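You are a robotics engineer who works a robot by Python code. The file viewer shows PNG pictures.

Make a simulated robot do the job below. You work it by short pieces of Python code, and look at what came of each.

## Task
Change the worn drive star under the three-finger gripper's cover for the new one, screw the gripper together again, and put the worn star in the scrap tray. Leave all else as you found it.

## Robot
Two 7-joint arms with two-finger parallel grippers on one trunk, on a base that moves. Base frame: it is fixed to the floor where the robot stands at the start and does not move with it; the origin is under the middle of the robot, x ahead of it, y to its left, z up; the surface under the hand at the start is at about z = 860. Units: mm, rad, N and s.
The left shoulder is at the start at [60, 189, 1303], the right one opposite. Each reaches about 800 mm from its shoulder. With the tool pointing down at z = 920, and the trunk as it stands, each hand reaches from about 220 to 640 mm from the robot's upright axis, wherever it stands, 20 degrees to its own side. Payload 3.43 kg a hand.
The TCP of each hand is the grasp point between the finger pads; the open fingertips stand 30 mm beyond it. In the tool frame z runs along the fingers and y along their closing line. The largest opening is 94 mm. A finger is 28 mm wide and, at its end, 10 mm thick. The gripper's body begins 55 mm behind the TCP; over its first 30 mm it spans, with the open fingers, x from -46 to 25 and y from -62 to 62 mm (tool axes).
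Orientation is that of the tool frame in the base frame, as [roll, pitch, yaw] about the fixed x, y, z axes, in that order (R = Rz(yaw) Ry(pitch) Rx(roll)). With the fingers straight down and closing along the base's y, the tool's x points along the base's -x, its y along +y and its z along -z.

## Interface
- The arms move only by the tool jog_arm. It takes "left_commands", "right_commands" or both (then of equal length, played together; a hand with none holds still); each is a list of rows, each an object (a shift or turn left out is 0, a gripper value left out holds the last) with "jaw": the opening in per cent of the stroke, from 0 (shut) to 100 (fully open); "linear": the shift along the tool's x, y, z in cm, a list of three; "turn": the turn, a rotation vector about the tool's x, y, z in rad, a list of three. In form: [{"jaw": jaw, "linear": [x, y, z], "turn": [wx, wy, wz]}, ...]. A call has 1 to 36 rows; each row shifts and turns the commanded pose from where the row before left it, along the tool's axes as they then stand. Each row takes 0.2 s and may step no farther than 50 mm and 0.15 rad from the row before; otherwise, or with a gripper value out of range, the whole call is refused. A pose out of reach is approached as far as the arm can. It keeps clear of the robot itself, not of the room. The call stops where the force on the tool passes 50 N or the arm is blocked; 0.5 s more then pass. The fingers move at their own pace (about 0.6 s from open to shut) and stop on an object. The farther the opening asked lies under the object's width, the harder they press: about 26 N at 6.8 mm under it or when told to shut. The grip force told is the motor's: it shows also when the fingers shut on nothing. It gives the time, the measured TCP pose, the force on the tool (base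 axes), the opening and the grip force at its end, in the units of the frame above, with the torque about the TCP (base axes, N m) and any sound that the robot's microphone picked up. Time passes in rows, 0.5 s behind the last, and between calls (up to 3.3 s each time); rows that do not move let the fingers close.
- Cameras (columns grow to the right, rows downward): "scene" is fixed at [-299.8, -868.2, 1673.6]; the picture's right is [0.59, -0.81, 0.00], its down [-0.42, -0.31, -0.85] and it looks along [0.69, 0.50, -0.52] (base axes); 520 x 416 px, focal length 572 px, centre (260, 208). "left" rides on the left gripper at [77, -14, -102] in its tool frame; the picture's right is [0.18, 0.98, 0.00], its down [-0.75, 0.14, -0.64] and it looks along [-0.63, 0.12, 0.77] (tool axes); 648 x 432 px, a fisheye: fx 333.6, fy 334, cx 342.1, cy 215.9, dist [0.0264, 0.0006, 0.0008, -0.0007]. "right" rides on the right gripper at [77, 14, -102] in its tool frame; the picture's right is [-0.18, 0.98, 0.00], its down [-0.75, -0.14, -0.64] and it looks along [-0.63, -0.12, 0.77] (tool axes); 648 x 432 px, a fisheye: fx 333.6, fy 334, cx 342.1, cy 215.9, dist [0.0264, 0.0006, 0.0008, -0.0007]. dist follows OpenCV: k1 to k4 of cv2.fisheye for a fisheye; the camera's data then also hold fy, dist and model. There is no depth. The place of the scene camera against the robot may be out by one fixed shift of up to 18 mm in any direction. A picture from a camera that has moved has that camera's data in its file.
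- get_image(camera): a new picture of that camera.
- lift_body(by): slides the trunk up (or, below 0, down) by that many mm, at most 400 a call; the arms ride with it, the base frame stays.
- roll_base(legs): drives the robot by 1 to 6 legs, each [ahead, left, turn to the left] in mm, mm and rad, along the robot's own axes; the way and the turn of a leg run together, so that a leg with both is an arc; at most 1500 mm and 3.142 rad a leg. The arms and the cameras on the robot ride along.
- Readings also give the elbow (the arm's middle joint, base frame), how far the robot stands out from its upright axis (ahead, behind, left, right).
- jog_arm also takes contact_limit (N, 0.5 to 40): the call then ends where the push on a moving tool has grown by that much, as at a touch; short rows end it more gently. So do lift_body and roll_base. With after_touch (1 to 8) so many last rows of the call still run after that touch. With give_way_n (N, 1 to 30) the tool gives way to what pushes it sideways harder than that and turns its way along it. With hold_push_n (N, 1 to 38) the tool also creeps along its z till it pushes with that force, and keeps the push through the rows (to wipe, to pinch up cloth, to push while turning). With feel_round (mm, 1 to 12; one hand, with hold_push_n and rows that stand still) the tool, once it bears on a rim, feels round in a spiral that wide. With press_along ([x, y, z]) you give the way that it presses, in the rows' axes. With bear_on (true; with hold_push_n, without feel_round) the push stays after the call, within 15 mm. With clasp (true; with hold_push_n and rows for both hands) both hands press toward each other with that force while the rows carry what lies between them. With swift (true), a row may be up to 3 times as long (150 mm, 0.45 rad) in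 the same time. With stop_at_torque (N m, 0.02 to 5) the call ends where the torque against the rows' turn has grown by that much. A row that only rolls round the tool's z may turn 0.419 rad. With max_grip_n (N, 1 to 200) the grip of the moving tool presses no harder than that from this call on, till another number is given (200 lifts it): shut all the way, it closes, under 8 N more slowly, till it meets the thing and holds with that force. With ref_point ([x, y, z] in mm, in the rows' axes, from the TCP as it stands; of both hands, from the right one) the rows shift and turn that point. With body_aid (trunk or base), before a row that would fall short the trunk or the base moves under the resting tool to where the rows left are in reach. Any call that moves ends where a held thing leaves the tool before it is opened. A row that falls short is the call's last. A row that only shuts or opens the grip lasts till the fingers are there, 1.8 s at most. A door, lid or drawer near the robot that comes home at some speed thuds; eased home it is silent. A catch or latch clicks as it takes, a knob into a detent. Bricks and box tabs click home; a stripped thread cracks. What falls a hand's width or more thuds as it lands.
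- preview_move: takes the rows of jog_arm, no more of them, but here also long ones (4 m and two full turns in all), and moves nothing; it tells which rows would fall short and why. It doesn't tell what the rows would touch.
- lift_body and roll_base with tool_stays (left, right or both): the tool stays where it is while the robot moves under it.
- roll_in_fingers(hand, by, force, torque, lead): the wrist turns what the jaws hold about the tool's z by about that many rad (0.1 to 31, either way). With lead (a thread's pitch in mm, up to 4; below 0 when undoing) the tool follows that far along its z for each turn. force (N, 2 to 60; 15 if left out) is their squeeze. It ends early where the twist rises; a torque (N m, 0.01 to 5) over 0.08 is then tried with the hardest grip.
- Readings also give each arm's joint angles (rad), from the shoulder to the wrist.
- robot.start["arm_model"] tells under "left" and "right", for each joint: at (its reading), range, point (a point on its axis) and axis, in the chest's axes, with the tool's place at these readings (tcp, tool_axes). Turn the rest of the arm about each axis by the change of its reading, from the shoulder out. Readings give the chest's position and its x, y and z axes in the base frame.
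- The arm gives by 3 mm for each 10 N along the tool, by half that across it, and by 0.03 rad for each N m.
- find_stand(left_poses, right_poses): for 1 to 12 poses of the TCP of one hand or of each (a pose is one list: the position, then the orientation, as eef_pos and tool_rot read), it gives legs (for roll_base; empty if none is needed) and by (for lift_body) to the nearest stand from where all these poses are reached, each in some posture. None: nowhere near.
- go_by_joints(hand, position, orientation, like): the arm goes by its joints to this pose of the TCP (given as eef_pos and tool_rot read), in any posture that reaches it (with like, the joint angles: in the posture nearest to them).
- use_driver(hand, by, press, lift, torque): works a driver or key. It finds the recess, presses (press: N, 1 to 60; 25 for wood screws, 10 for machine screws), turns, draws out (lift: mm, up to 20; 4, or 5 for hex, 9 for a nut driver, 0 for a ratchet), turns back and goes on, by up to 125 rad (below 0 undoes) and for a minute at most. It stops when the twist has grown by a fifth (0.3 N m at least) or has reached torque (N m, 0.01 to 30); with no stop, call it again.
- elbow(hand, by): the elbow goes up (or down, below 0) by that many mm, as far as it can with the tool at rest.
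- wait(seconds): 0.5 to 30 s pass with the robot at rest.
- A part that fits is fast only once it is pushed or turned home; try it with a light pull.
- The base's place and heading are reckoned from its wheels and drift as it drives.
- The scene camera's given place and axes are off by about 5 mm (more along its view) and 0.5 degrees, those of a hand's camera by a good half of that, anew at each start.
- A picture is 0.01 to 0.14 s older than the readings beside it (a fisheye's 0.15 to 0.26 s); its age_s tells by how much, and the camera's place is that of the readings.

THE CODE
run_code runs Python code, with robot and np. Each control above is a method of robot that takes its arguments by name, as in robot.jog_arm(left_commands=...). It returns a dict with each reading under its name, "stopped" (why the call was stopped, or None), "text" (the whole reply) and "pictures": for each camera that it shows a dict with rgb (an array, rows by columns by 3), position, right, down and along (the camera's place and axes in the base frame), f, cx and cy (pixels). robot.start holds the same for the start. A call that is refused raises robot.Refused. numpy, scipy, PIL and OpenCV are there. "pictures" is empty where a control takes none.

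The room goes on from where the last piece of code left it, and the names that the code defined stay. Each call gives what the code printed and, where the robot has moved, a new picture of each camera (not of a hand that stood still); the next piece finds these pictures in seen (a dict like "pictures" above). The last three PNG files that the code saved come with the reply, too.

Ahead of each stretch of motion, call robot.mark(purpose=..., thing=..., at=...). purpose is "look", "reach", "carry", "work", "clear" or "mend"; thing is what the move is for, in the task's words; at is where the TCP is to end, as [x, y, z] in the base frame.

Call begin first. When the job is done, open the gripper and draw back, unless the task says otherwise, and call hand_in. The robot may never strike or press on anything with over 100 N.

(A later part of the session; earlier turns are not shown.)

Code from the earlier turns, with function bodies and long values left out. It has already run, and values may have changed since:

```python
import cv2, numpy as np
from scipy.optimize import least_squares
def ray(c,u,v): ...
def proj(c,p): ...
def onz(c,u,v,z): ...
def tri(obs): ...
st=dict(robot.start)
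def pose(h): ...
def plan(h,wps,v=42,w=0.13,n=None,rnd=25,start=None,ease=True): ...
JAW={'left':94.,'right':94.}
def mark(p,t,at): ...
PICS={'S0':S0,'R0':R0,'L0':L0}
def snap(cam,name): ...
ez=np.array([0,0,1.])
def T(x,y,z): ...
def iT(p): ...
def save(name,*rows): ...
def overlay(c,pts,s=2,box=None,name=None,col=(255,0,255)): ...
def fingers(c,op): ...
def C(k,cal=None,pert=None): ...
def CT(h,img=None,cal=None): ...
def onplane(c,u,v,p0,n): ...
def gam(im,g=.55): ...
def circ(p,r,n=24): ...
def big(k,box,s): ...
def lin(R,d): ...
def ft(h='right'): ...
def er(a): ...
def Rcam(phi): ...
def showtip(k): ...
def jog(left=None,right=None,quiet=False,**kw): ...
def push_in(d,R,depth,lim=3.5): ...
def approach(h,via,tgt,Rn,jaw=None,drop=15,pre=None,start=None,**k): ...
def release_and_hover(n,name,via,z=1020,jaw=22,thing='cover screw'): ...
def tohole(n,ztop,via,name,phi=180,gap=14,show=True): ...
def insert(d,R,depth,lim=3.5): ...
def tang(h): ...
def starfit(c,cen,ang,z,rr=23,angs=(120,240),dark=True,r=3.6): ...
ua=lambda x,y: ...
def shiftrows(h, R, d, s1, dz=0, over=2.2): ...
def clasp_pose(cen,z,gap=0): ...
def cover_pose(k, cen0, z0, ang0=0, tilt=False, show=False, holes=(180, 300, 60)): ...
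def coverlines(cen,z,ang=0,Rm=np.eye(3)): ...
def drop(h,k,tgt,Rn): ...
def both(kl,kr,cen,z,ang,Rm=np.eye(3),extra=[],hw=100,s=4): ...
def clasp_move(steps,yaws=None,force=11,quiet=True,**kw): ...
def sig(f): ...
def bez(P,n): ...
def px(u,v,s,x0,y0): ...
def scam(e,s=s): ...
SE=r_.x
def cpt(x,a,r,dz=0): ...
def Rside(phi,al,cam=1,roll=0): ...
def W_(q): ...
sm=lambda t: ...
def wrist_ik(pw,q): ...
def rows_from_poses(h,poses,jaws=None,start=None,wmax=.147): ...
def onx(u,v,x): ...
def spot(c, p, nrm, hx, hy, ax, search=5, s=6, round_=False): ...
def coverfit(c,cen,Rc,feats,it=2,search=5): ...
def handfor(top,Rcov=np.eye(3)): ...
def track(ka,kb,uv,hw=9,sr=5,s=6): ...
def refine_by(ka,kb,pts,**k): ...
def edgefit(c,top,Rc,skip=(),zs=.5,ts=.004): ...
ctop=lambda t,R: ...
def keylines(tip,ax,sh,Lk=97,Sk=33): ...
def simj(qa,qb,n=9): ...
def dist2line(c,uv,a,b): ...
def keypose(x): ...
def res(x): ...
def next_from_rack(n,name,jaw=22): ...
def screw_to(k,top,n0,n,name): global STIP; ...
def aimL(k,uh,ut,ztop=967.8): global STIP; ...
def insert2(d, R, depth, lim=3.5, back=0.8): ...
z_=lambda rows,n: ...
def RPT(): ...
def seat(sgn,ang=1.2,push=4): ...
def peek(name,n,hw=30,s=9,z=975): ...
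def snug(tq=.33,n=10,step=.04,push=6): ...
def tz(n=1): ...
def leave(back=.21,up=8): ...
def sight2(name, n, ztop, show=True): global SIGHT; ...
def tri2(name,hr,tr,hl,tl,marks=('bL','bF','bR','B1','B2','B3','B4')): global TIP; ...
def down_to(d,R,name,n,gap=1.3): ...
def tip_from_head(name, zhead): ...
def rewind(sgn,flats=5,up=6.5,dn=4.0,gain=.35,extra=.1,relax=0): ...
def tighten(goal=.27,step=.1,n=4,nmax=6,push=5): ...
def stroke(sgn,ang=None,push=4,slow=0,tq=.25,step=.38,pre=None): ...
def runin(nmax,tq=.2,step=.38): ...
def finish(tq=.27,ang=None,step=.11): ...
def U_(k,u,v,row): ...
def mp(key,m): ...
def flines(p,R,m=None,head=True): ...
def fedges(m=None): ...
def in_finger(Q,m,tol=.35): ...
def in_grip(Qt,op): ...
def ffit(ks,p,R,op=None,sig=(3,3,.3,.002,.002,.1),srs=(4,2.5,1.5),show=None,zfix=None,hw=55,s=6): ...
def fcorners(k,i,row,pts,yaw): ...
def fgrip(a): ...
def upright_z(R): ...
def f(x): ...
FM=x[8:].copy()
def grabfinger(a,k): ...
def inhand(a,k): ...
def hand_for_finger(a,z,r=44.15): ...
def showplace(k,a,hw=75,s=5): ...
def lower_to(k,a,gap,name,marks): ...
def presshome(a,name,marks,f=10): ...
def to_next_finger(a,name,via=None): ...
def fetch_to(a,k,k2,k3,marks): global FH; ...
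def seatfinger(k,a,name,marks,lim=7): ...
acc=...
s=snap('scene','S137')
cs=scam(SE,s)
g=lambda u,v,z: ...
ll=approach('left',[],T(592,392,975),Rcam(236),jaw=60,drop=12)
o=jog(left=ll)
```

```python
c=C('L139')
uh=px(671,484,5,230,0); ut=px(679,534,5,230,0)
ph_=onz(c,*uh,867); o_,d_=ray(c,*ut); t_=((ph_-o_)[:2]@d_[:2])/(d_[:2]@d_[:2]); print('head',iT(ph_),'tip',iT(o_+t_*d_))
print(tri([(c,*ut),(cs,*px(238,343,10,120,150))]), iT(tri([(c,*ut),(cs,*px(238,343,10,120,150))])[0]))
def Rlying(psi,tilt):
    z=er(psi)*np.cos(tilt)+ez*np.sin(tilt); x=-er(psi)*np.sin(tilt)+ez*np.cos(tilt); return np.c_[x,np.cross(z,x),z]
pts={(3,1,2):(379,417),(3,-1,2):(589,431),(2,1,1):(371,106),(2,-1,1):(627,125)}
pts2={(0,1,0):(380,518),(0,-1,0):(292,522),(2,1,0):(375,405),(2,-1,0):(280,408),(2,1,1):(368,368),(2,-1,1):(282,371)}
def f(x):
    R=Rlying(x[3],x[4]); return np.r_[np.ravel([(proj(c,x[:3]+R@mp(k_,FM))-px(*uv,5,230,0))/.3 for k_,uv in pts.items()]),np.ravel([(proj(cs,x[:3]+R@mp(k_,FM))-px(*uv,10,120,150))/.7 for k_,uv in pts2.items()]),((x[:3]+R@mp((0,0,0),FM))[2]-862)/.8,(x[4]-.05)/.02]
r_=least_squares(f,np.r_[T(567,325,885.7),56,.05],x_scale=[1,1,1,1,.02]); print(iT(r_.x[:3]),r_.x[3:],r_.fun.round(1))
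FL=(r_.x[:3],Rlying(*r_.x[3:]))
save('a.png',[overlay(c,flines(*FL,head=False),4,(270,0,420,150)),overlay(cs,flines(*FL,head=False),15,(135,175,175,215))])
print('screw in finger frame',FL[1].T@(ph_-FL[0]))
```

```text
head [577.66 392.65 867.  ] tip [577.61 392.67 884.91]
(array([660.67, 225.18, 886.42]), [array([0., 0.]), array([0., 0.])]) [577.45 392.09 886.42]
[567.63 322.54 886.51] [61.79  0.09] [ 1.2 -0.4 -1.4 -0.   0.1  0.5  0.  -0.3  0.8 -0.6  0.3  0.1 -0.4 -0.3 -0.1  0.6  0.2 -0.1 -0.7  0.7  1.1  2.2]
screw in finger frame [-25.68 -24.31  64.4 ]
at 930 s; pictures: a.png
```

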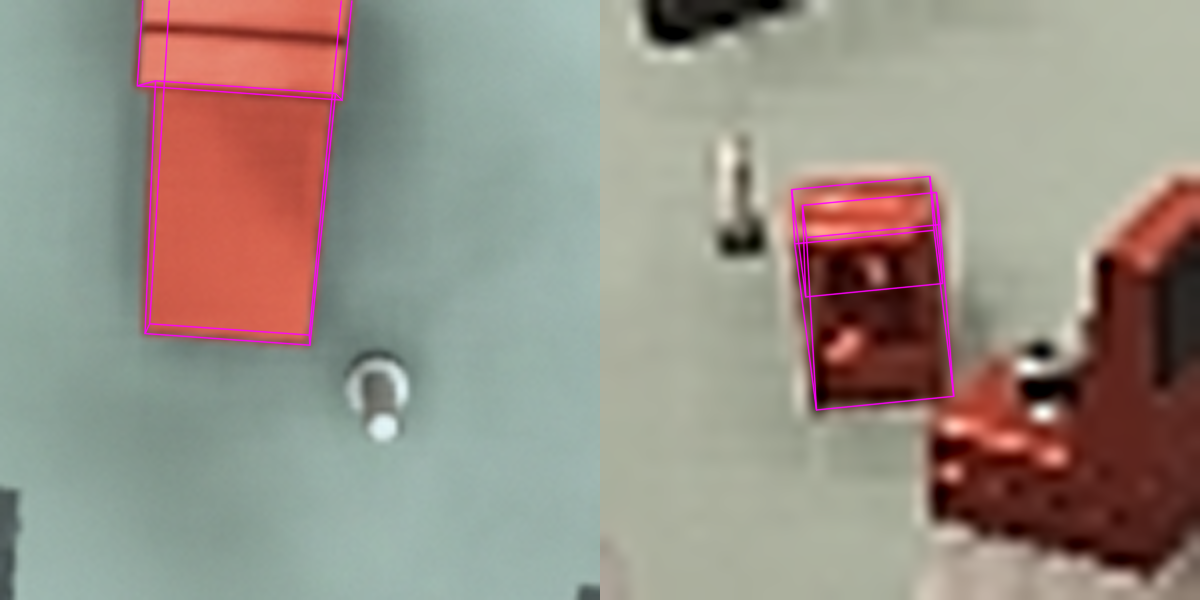

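```python
PSI=61.8; es=er(PSI); eu=er(PSI+90); F0=np.r_[FL[0][:2],0]
def US(u,s_,z): return F0+eu*u+es*s_+ez*z
d=ph_-F0; u0,s0=d@eu,d@es; print(u0,s0)
Rn=Rcam(PSI+180); pl,Rl=C('L139')['tool']; JAW['left']=60
sT=s0+9.0
mark('mend','finger screw',US(u0+17,sT+13,906))
rows=plan('left',[(US(u0+16,sT,935),Rn,50),(US(u0+16,sT,906),Rn,50)],start=(pl,Rl),rnd=15)+[lin(Rn,[0,0,-7]),lin(Rn,[0,0,-4.5]),{}]
o=jog(left=rows,quiet=True); ft('left'); snap('left','L140'); c=C('L140'); p,R=c['tool']
print('hand u,s,z',(p-F0)@eu,(p-F0)@es,p[2])
save('a.png',gam(overlay(c,flines(*FL,head=False)+[circ(ph_,4.25)]+fingers(c,50),4,(240,20,440,220)),.7))
```

```text
24.297552828423104 66.53534097873724
   e l [-0.77 -2.75  0.56] [ 1. -2.  4.]
   F tool [-0.5  0.2  0.7] T tool [-0.03 -0.    0.02] q7 0.536 z 894.6 open 50.0
hand u,s,z 41.37075389442878 75.87218084666387 895.1633420696546
at 931 s; pictures: scene, left, a.png
```

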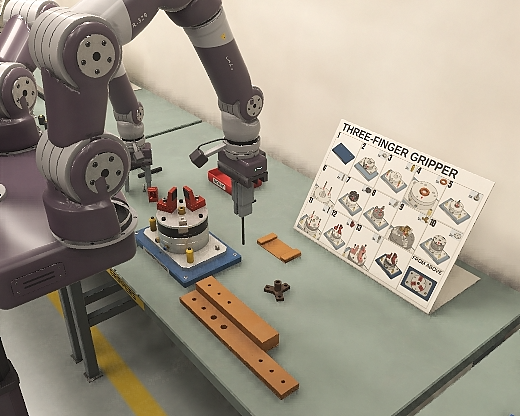

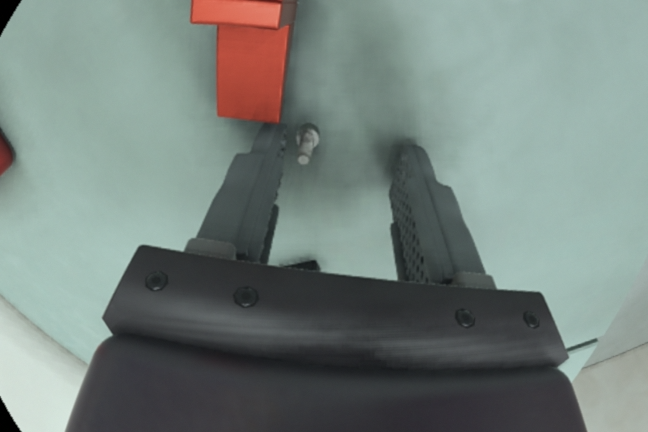

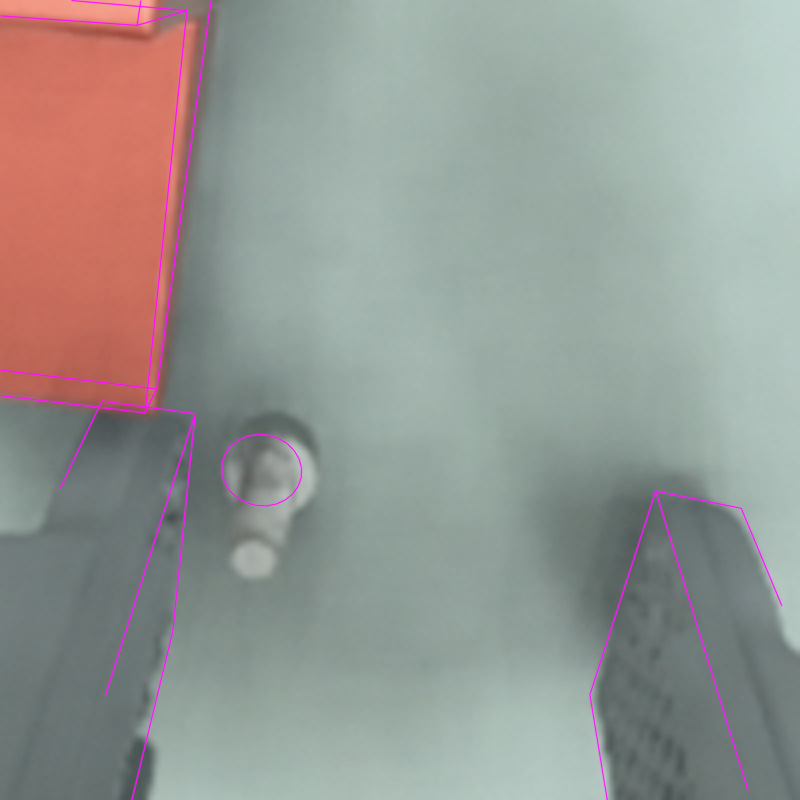

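```python
rows=[lin(Rn,eu*d_) for d_ in(3,4.5,5,5,3.5)]+[lin(Rn,-eu*3+es*3+ez*2),lin(Rn,es*7+ez*5),dict(lin(Rn,es*4+ez*5-eu*3),jaw=36/.94),dict(lin(Rn,-eu*8),jaw=18/.94),dict(lin(Rn,-eu*6),jaw=0),{}]
o=jog(left=rows,quiet=True); snap('left','L141'); c=C('L141'); p,R=c['tool']; print('hand u,s,z',(p-F0)@eu,(p-F0)@es,p[2])
save('a.png',gam(overlay(c,[circ(US(42.3,s0,867),4.6),circ(US(42.3,s0,885),2.5)],6,(270,60,410,180)),.7))
```

```text
e l [-0.06 -1.89  0.24] [-1.  2.  5.]
hand u,s,z 41.60678328521258 92.22868649463543 906.0540855831077
at 934 s; pictures: scene, left, a.png
```

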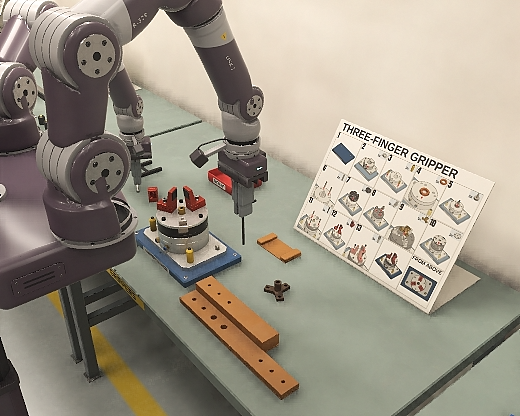

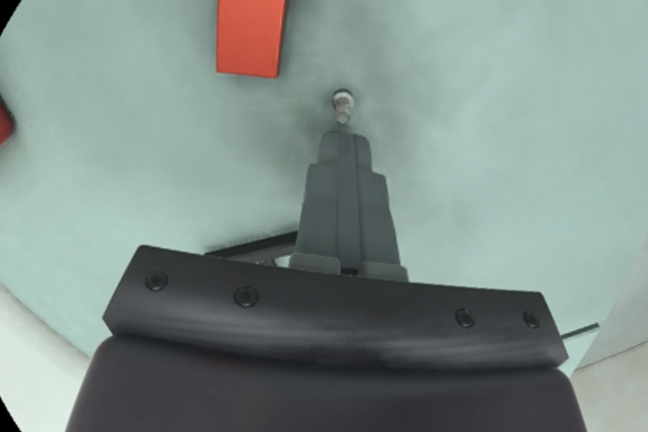

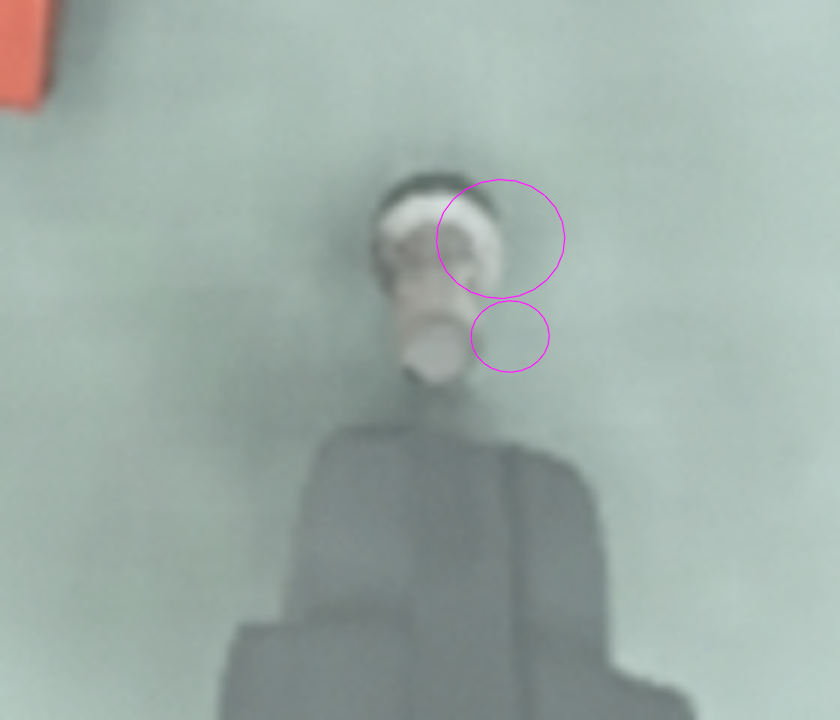

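```python
q=onz(c,*px(439,249,6,270,60),867); qt=R.T@(q-p); print(qt,(q-F0)@eu,(q-F0)@es)
gap=qt[0]-2.5-14; 
rows=[{'linear':[gap*.04,qt[1]/10,0]},{'linear':[gap*.045,0,0]}]+[{'linear':[(gap*.15+10.5)/50,0,0]}]*5+[{},{}]
o=jog(left=rows,quiet=True); print([l_ for l_ in o['text'].split('\n') if 'heard' in l_]); snap('left','L142'); c=C('L142'); p,R=c['tool']
save('a.png',big('L142',(270,30,410,180),6))
```

```text
[24.08 -3.67 39.07] 38.1331583235679 68.09443970433381
   e l [-0.89 -2.11  1.28] [-2.  0.  4.]
[]
at 936 s; pictures: scene, left, a.png
```

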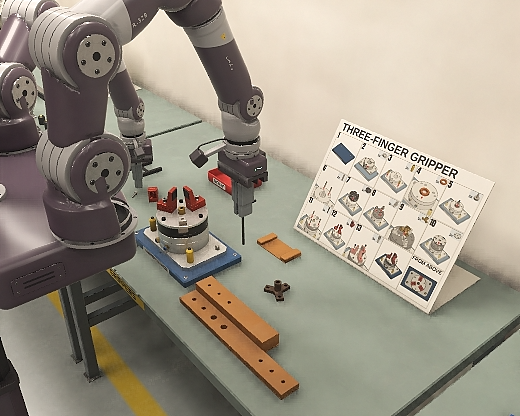

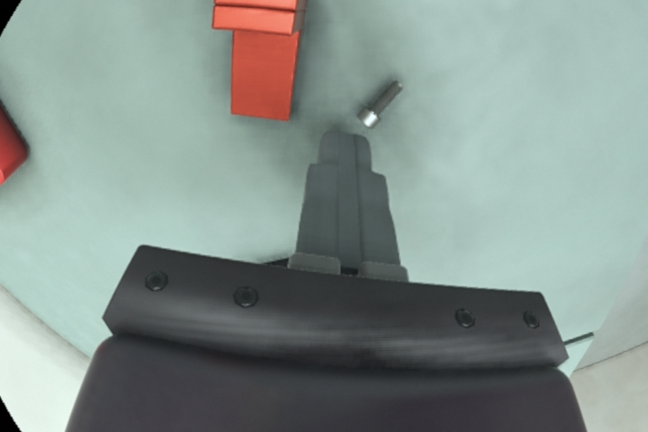

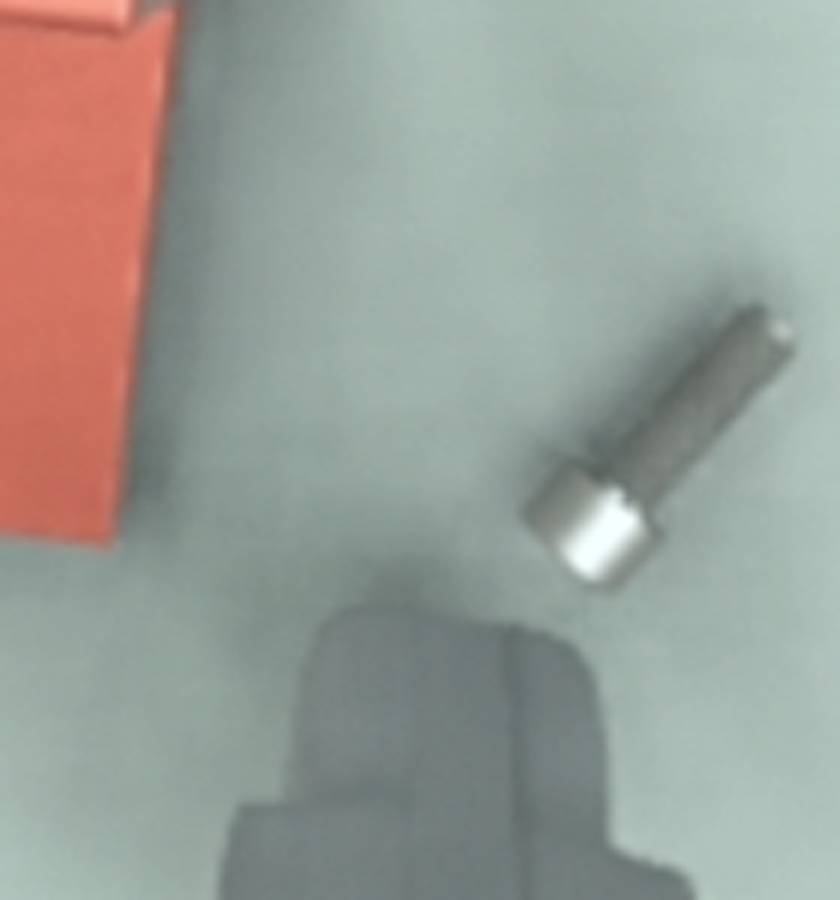

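```python
snap('left','L143'); print(np.abs(PICS['L143']['rgb'][70:135,350:410].astype(float)-PICS['L142']['rgb'][70:135,350:410]).mean())
hc=onz(c,*px(594,526,6,270,30),866.6); tp=onz(c,*px(774,328,6,270,30),864.5); hu=onz(c,*px(622,493,6,270,30),866.4)
ax_=tp-hc; L=np.linalg.norm(ax_); ang=np.degrees(np.arctan2(*iT(ax_)[1::-1]))%360; print(iT(hc),iT(tp),L,ang,np.linalg.norm(hu-hc),'u,s',(hc-F0)@eu,(hc-F0)@es)
Rs=Rcam(ang); pS=np.r_[hc[:2],892.7]-er(ang)*9.8
cor=[pS+Rs@[sx,sy,30] for sx in(-14,14) for sy in(-18.5,18.5)]; print([(round((x-F0)@eu),round((x-F0)@es)) for x in cor])
mark('reach','finger screw',pS); JAW['left']=0
pl,Rl=c['tool']
rows=plan('left',[(pS+[0,0,24],Rs,17),(pS+[0,0,14],Rs,17)],start=(pl,Rl),rnd=8,n=6)+[lin(Rs,[0,0,-5]),lin(Rs,[0,0,-3]),{}]
o=jog(left=rows,quiet=True); snap('left','L144'); c=C('L144'); p,R=c['tool']; print('z',p[2])
def slines(hc,ax_):
    a=ax_/np.linalg.norm(ax_); b=np.cross(ez,a); b/=np.linalg.norm(b); n_=np.cross(a,b); t=np.linspace(0,2*np.pi,25)[:,None]; cc=np.cos(t)*b+np.sin(t)*n_
    return [hc+a*s_+cc*r_ for s_,r_ in((-2.6,4.5),(2.6,4.5),(np.linalg.norm(ax_),2.4))]
save('a.png',gam(overlay(c,slines(hc,ax_)+fingers(c,17),7,(285,60,405,180)),.7))
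```

```text
13.433675213675214
[550.82 393.13 866.6 ] [534.12 382.45 864.5 ] 19.939325105073053 212.5941944616049 3.3022060768128565 u,s 48.17311779990909 54.270931941969195
[(20, 66), (53, 84), (34, 42), (66, 60)]
   e l [-0.06 -0.42  0.54] [ 3. -0. -0.]
z 898.4397990172276
at 938 s; pictures: scene, left, a.png
```

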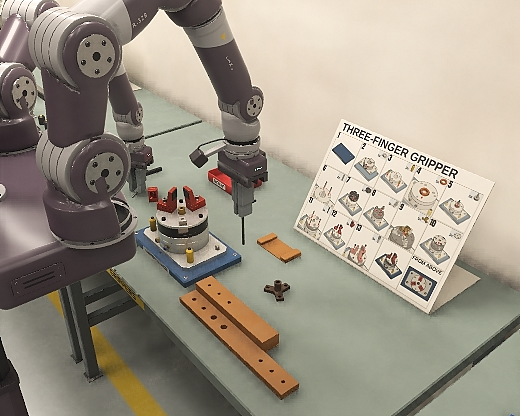

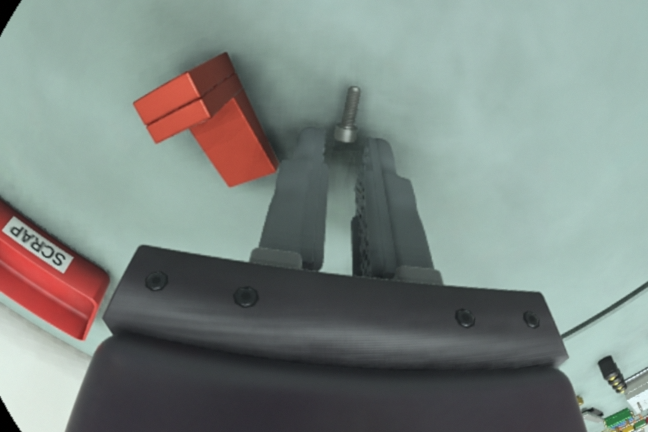

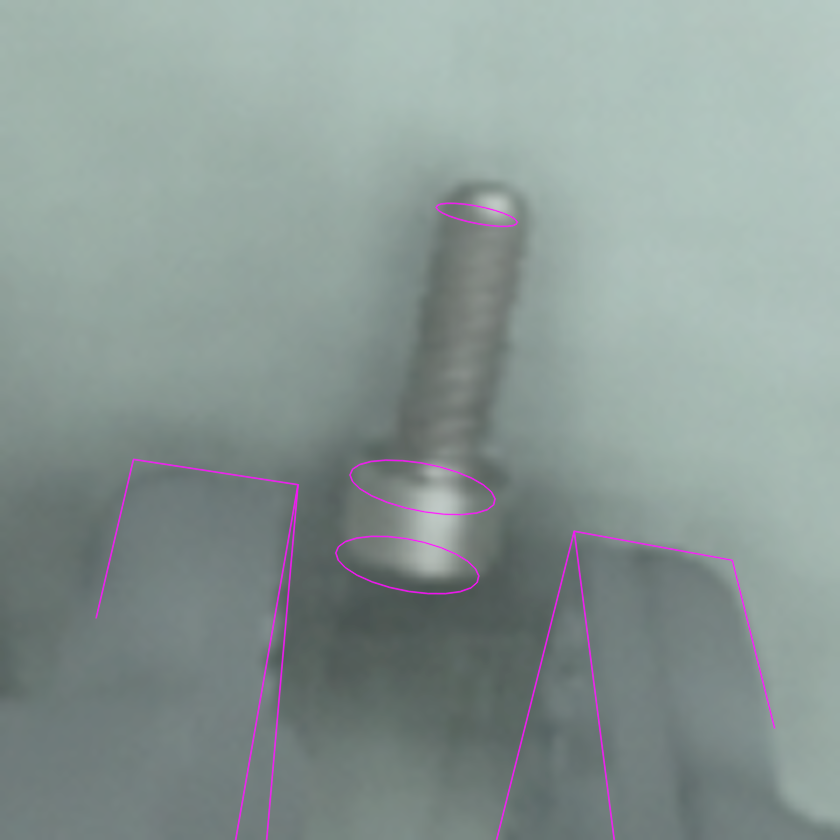

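```python
q=onz(c,*px(420,514,7,285,60),866.3); qt=R.T@(q-p); print(qt)
dx=qt[0]-10.2
o=jog(left=[{'linear':[dx/10,qt[1]/10,.15]},{'linear':[0,0,.2]},{'linear':[0,0,.2]},{'linear':[0,0,.2]},{'linear':[0,0,.2]}],contact_limit=3,quiet=True); print(o['stopped']); ft('left')
if o['stopped']:
    o=jog(left=[{'linear':[0,0,-.07]},{'jaw':0},{},{}],quiet=True); ft('left'); print(st['left_finger_force'])
snap('left','L145'); save('a.png',big('L145',(285,60,405,180),7))
```

```text
[12.34 -0.69 32.11]
stopped in row 5 (left hand): the force on the tool changed by as much as was asked; the commanded pose now lies on the row's line, as far along as the tool got
   F tool [ 0.23  0.28 -0.6 ] T tool [0.01 0.01 0.04] q7 0.033 z 890.5 open 16.9
   e l [ 0.32 -0.01 -0.7 ] [0. 0. 0.]
   F tool [ 0.09 -0.29 -0.2 ] T tool [0.01 0.02 0.01] q7 0.033 z 890.5 open 8.9
26.6
at 941 s; pictures: scene, left, a.png
```

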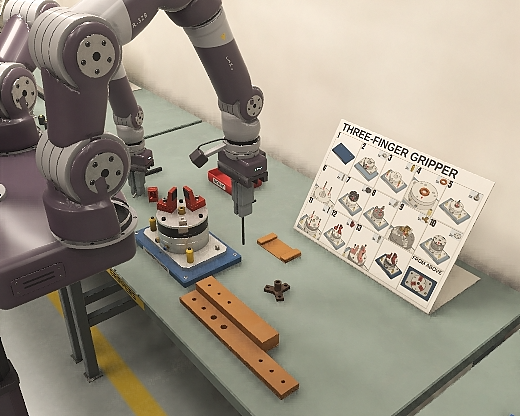

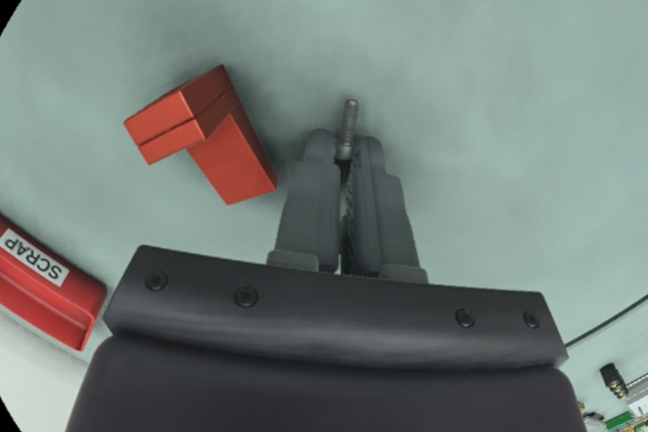

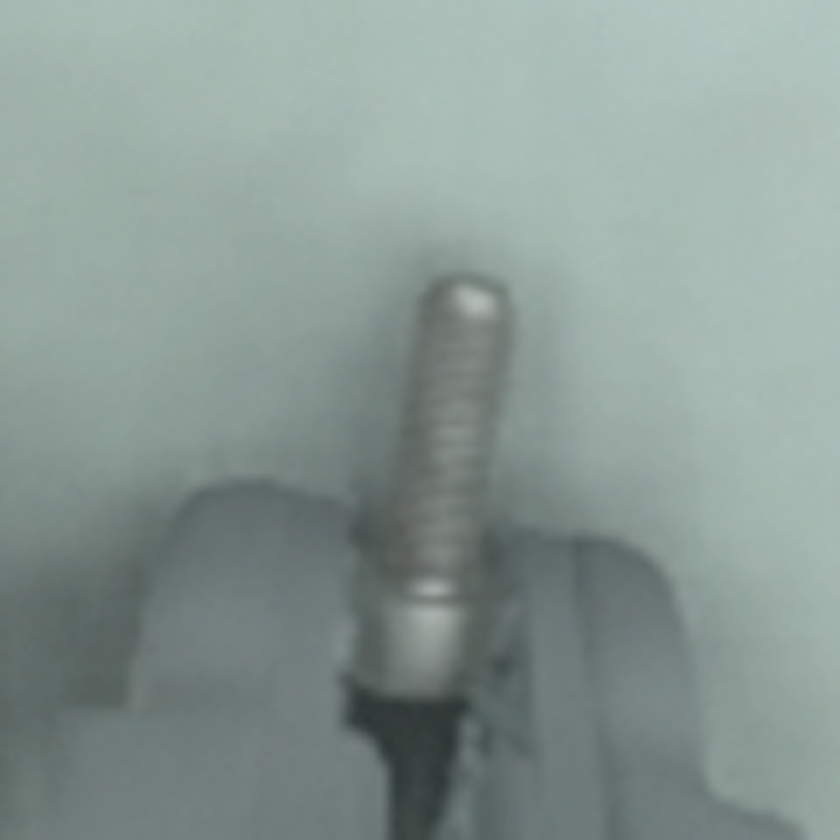

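```python
FL1=ffit(['L145'],FL[0]-[0,0,1.8],FL[1],op={'L145':8.9},sig=(3,3,1.5,.02,.02,.03),srs=(8,4,2,1.5),show='a.png',hw=85,s=5)
print('low edge z',(FL1[0]+FL1[1]@mp((0,0,0),FM))[2],'axis',iT(FL1[1][:,2]),'y',iT(FL1[1][:,1]))
ct=CT('left','L145'); c=C('L145'); p,R=c['tool']
STP=onplane(ct,*px(467,294,7,285,60),np.array([0,0,27.4]),ez); SHD=onplane(ct,*px(422,628,7,285,60),np.array([0,0,25.3]),ez); print(STP,SHD,p[2])
```

```text
n [119] med 0.21 at [566.81 322.96 885.72] yaw -123.6 lean [461. 883.]
low edge z 862.0814663256723 axis [0.46 0.88 0.09] y [ 0.89 -0.46  0.01]
[28.8  -1.13 27.4 ] [ 8.13  0.2  25.3 ] 890.0783820425479
at 941 s; pictures: a.png
```

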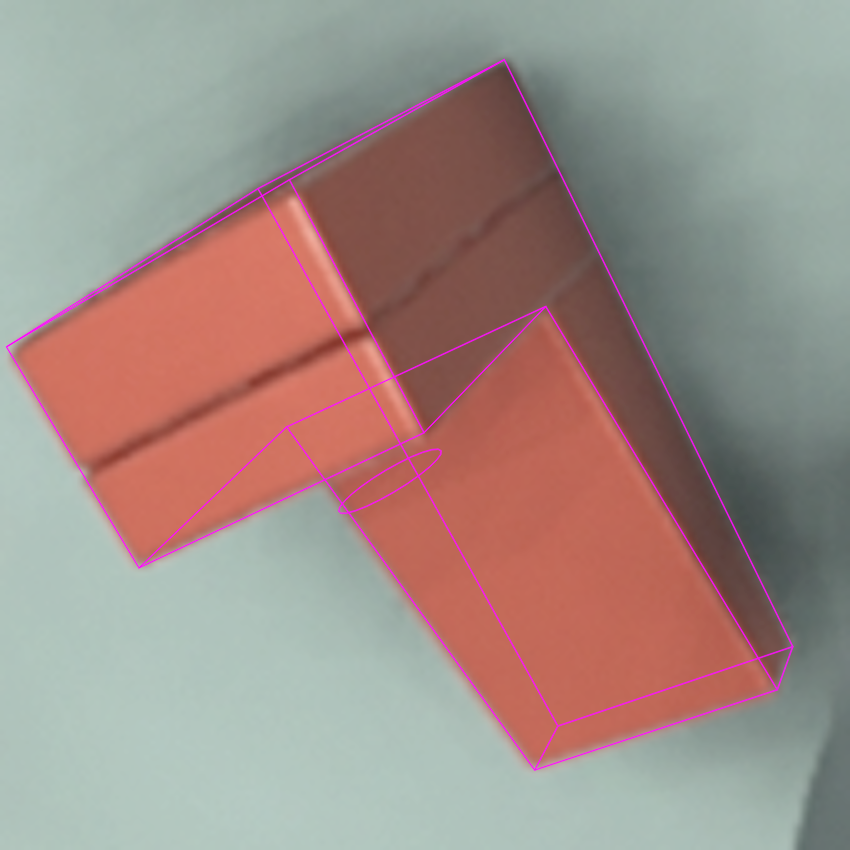

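```python
FM0=FM.copy(); FM=FM0*1.012
FL1=ffit(['L145'],FL1[0]-[0,0,1.5],FL1[1],op={'L145':8.9},sig=(3,3,1.5,.02,.02,.03),srs=(3,1.5))
print('low edge z',(FL1[0]+FL1[1]@mp((0,0,0),FM))[2])
def entry(F): return F[0]+F[1]@[0,0,FM[5]],F[1][:,2]
en,hax=entry(FL1); PSI=np.degrees(np.arctan2(*iT(hax)[1::-1])); sa=np.degrees(np.arctan2(STP[1]-SHD[1],STP[0]-SHD[0])); print(iT(en),PSI,sa)
Rn=Rcam(PSI+180+sa*.7); pt=en+hax*6-Rn@STP; print(iT(pt))
pl,Rl=c['tool']; mark('carry','finger screw',pt-hax*19)
rows=[lin(Rl,[0,0,6])]+plan('left',[(np.r_[pl[:2],pt[2]+9],Rl,None),(pt+hax*10+[0,0,9],Rn,None),(pt+hax*5,Rn,None)],start=(pl+[0,0,6],Rl),v=14,w=.1,rnd=8)+[lin(Rn,-hax*3),lin(Rn,-hax*2),{}]
o=jog(left=rows,quiet=True); print(o['stopped'],st['left_opening'])
def seehole(name,F,show='a.png'):
    snap('left',name); c=C(name); p,R=c['tool']
    F2=ffit([name],*F,op={name:8.9},sig=(3,3,1.5,.01,.01,.02),srs=(5,2.5,1.5)); en,hax=entry(F2); e=R.T@(en-(p+R@STP)); print('entry-tip in tool',e,'across the axis',(e-(R.T@hax)*(e@(R.T@hax))).round(2),'low edge',(F2[0]+F2[1]@mp((0,0,0),FM))[2],'hand z',p[2])
    save(show,gam(overlay(c,flines(*F2,head=False)+[circ([0,0,FM[5]],3.3)@F2[1].T+F2[0],p+R@STP],5,(265,0,445,200)),.7)); return F2,e
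FL2,e=seehole('L146',FL1)
```

```text
n [119] med 0.2 at [567.55 322.7  884.53] yaw -124.2 lean [461. 883.]
low edge z 860.6078222003097
[575.74 338.41 886.06] 62.455188077397644 -3.6759349149649445
[591.98 369.19 913.98]
   e l [-0.25  0.15 -1.38] [-2.  3. -3.]
None 8.9
  n [94] med 0.4 at [567.74 323.6  883.51] yaw -128.2 lean [478. 873.]
entry-tip in tool [ 5.7  -0.86  1.25] across the axis [-0.09 -0.71  0.66] low edge 859.6201182057835 hand z 913.7981804656262
at 943 s; pictures: scene, left, a.png
```

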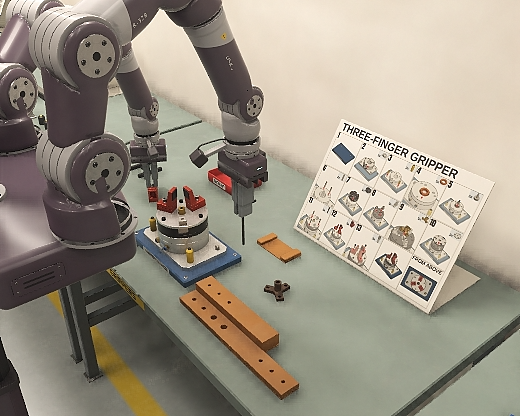

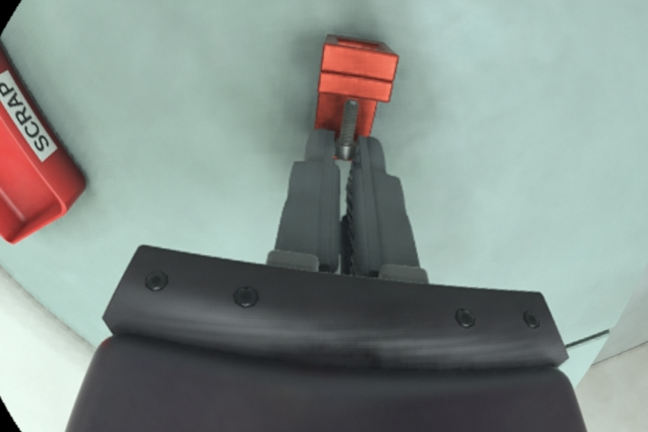

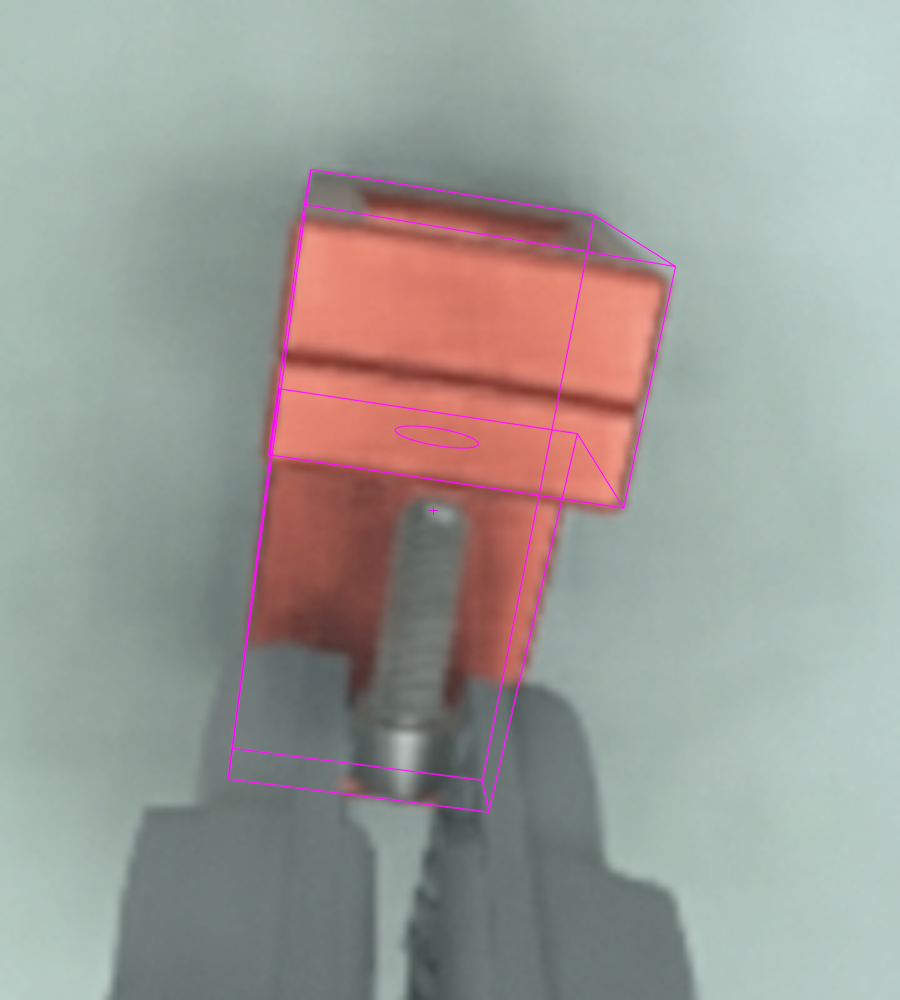

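```python
p,R=C('L146')['tool']; a_=-(R.T@FL2[1][:,2]); print(a_)
rows=[{'linear':[float(x) for x in (a_*2+[0,-.9,.3])/10]}]+[{'linear':[float(x) for x in a_*d_/10]} for d_ in(2.5,2.5,1.8,1.2)]+[{}]
o=jog(left=rows,quiet=True); ft('left')
FL3,e=seehole('L147',FL2); print('finger moved',iT(FL3[0]-FL2[0]))
```

```text
[ 0.99 -0.03  0.1 ]
   e l [-1.04  0.98 -0.46] [-4.  4. -3.]
   F tool [ 0.42 -0.57 -0.2 ] T tool [-0.01  0.04 -0.01] q7 0.611 z 913.3 open 8.9
  n [84] med 0.41 at [566.67 322.88 883.62] yaw -131.0 lean [469. 881.]
entry-tip in tool [-3.78  0.46  0.92] across the axis [-0.07  0.31  1.19] low edge 859.6659355519404 hand z 913.0504006791803
finger moved [-1.07 -0.72  0.1 ]
at 945 s; pictures: scene, left, a.png
```

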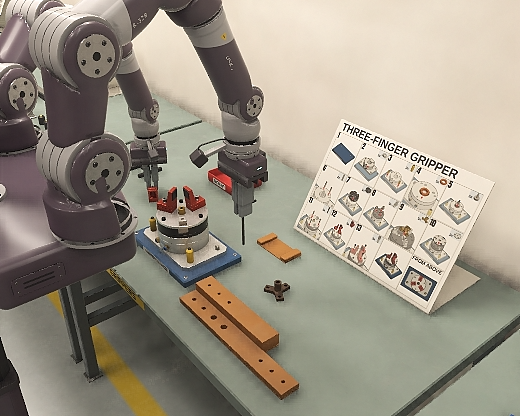

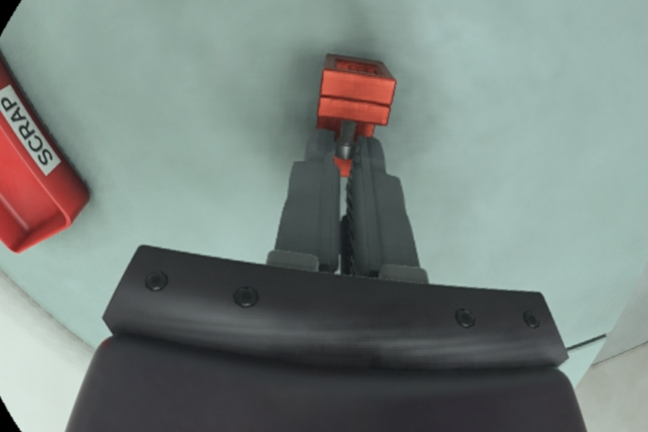

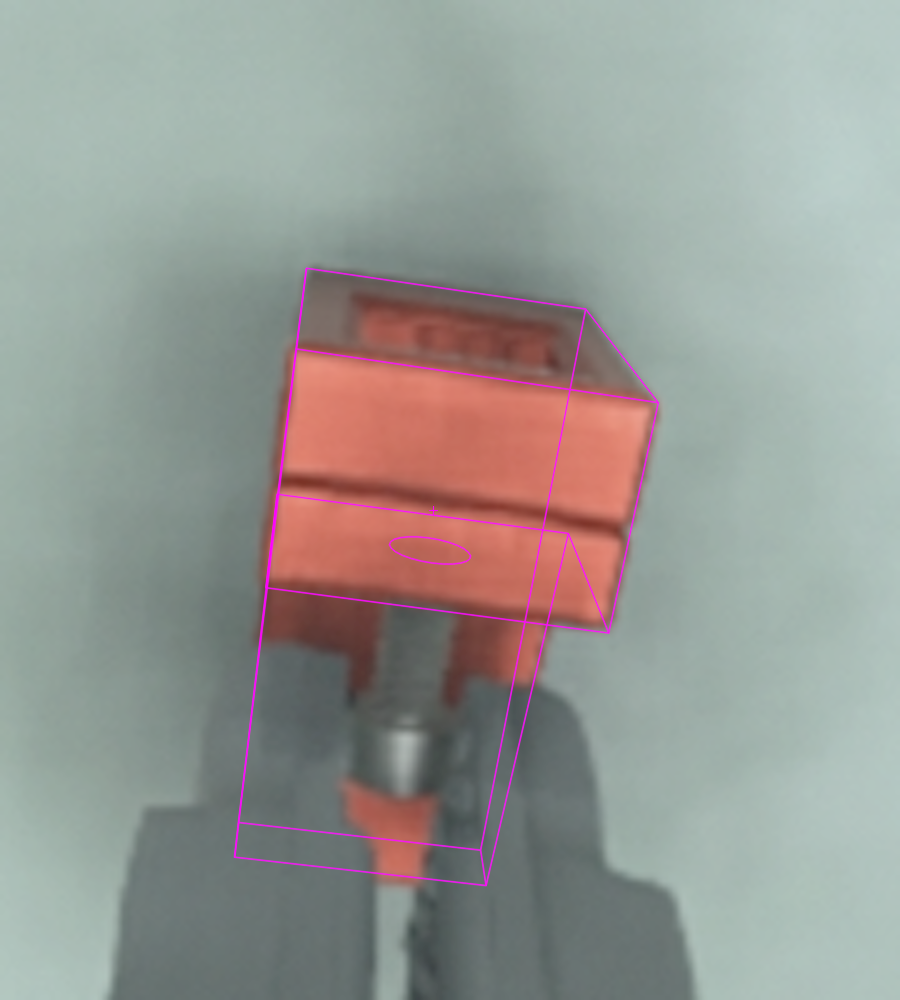

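```python
mark('work','finger screw',pose('left')[0]+pose('left')[1]@(a_*5))
L_=lambda v:[float(x) for x in np.array(v)/10]
rows=[{'linear':L_(a_*d_+[0,.1,.2])} for d_ in(3,3.3,2.2)]+[{},{'jaw':15/.94},{}]
o=jog(left=rows,quiet=True); ft('left')
snap('left','L148'); im1=big('L148',(285,50,415,190),5)
rows=[{'linear':L_(-a_*d_)} for d_ in(4,5,3)]+[{}]
o=jog(left=rows,quiet=True)
snap('left','L149'); save('a.png',[im1,big('L149',(285,50,415,190),5)])
```

```text
e l [ 0.63  0.48 -0.59] [-4.  4.  4.]
   F tool [-0.29 -0.42  0.5 ] T tool [-0.05  0.01 -0.  ] q7 0.632 z 911.7 open 14.8
   e l [-0.86  0.69 -1.32] [-5.  2.  4.]
at 947 s; pictures: scene, left, a.png
```

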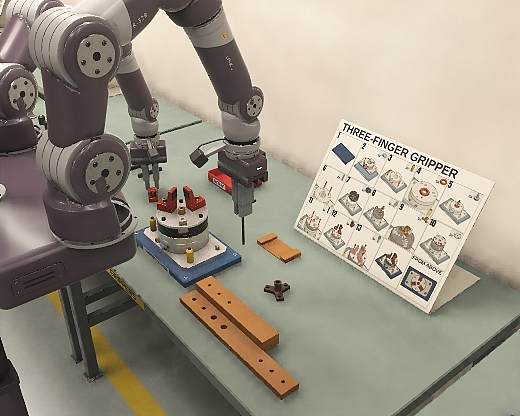

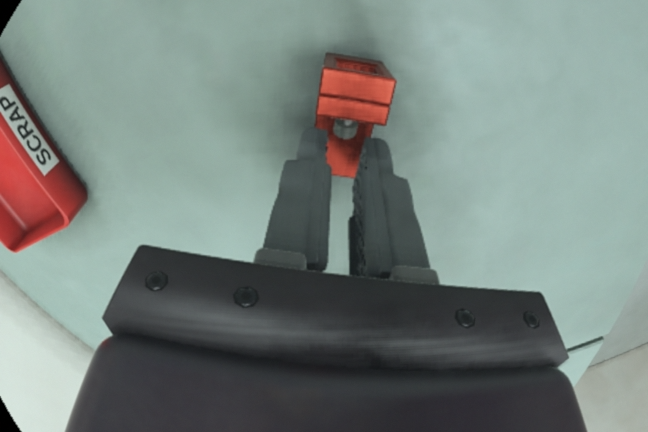

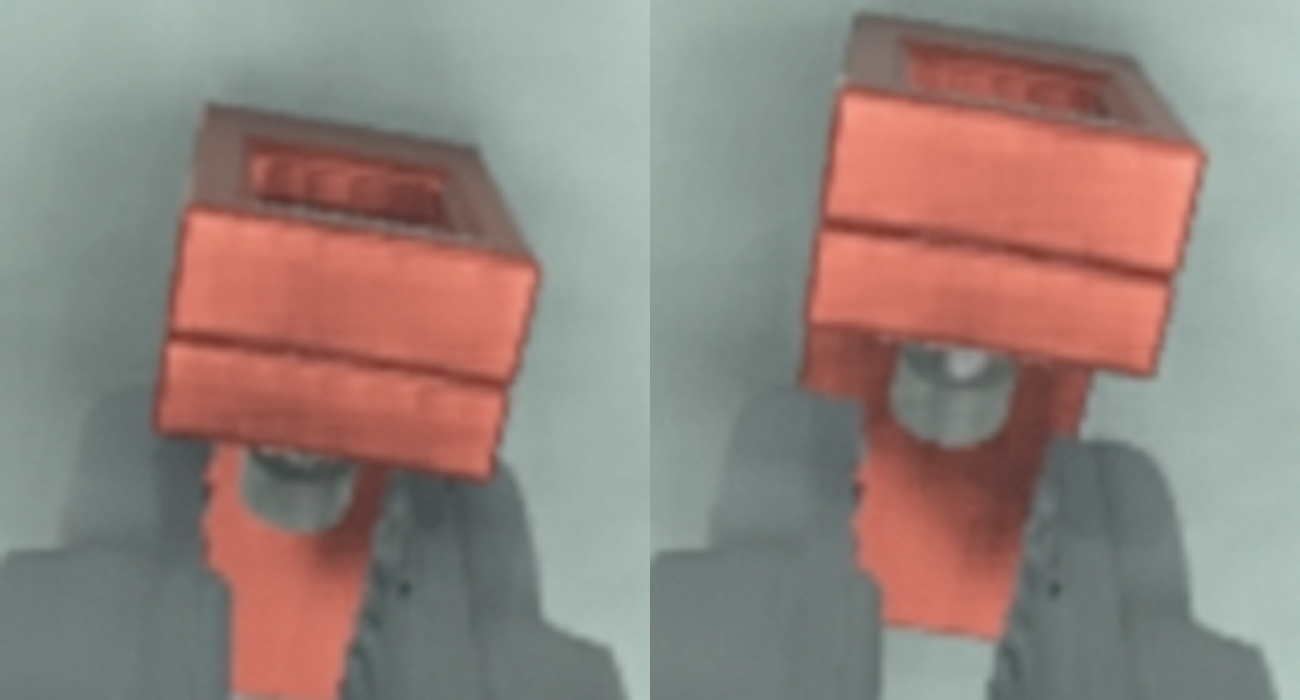

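```python
ct=CT('left','L149'); print(onplane(ct,*px(302,446,5,285,50),np.array([0,0,26.5]),ez))
rows=[{'linear':L_([-3.5,0,2.])},{'jaw':0},{'linear':L_(a_*3)},{'linear':L_(a_*2.5)},{'linear':L_(a_*2)},{'linear':L_(a_*1.5)},{}]
o=jog(left=rows,quiet=True); ft('left')
FL4,e=seehole('L150',FL3); print('finger moved',iT(FL4[0]-FL3[0]))
```

```text
[12.41 -0.55 26.5 ]
   e l [ 1.21  0.74 -1.  ] [-4.  4. -2.]
   F tool [ 0.43 -0.   -0.2 ] T tool [ 0.03 -0.   -0.02] q7 0.614 z 909.6 open 0.0
  n [81] med 0.34 at [566.77 322.43 881.7 ] yaw -125.9 lean [465. 883.]
entry-tip in tool [-4.15  1.78 -0.43] across the axis [ 0.08  1.59 -0.15] low edge 857.7340410343533 hand z 909.6533676036158
finger moved [ 0.1  -0.45 -1.92]
at 949 s; pictures: scene, left, a.png
```

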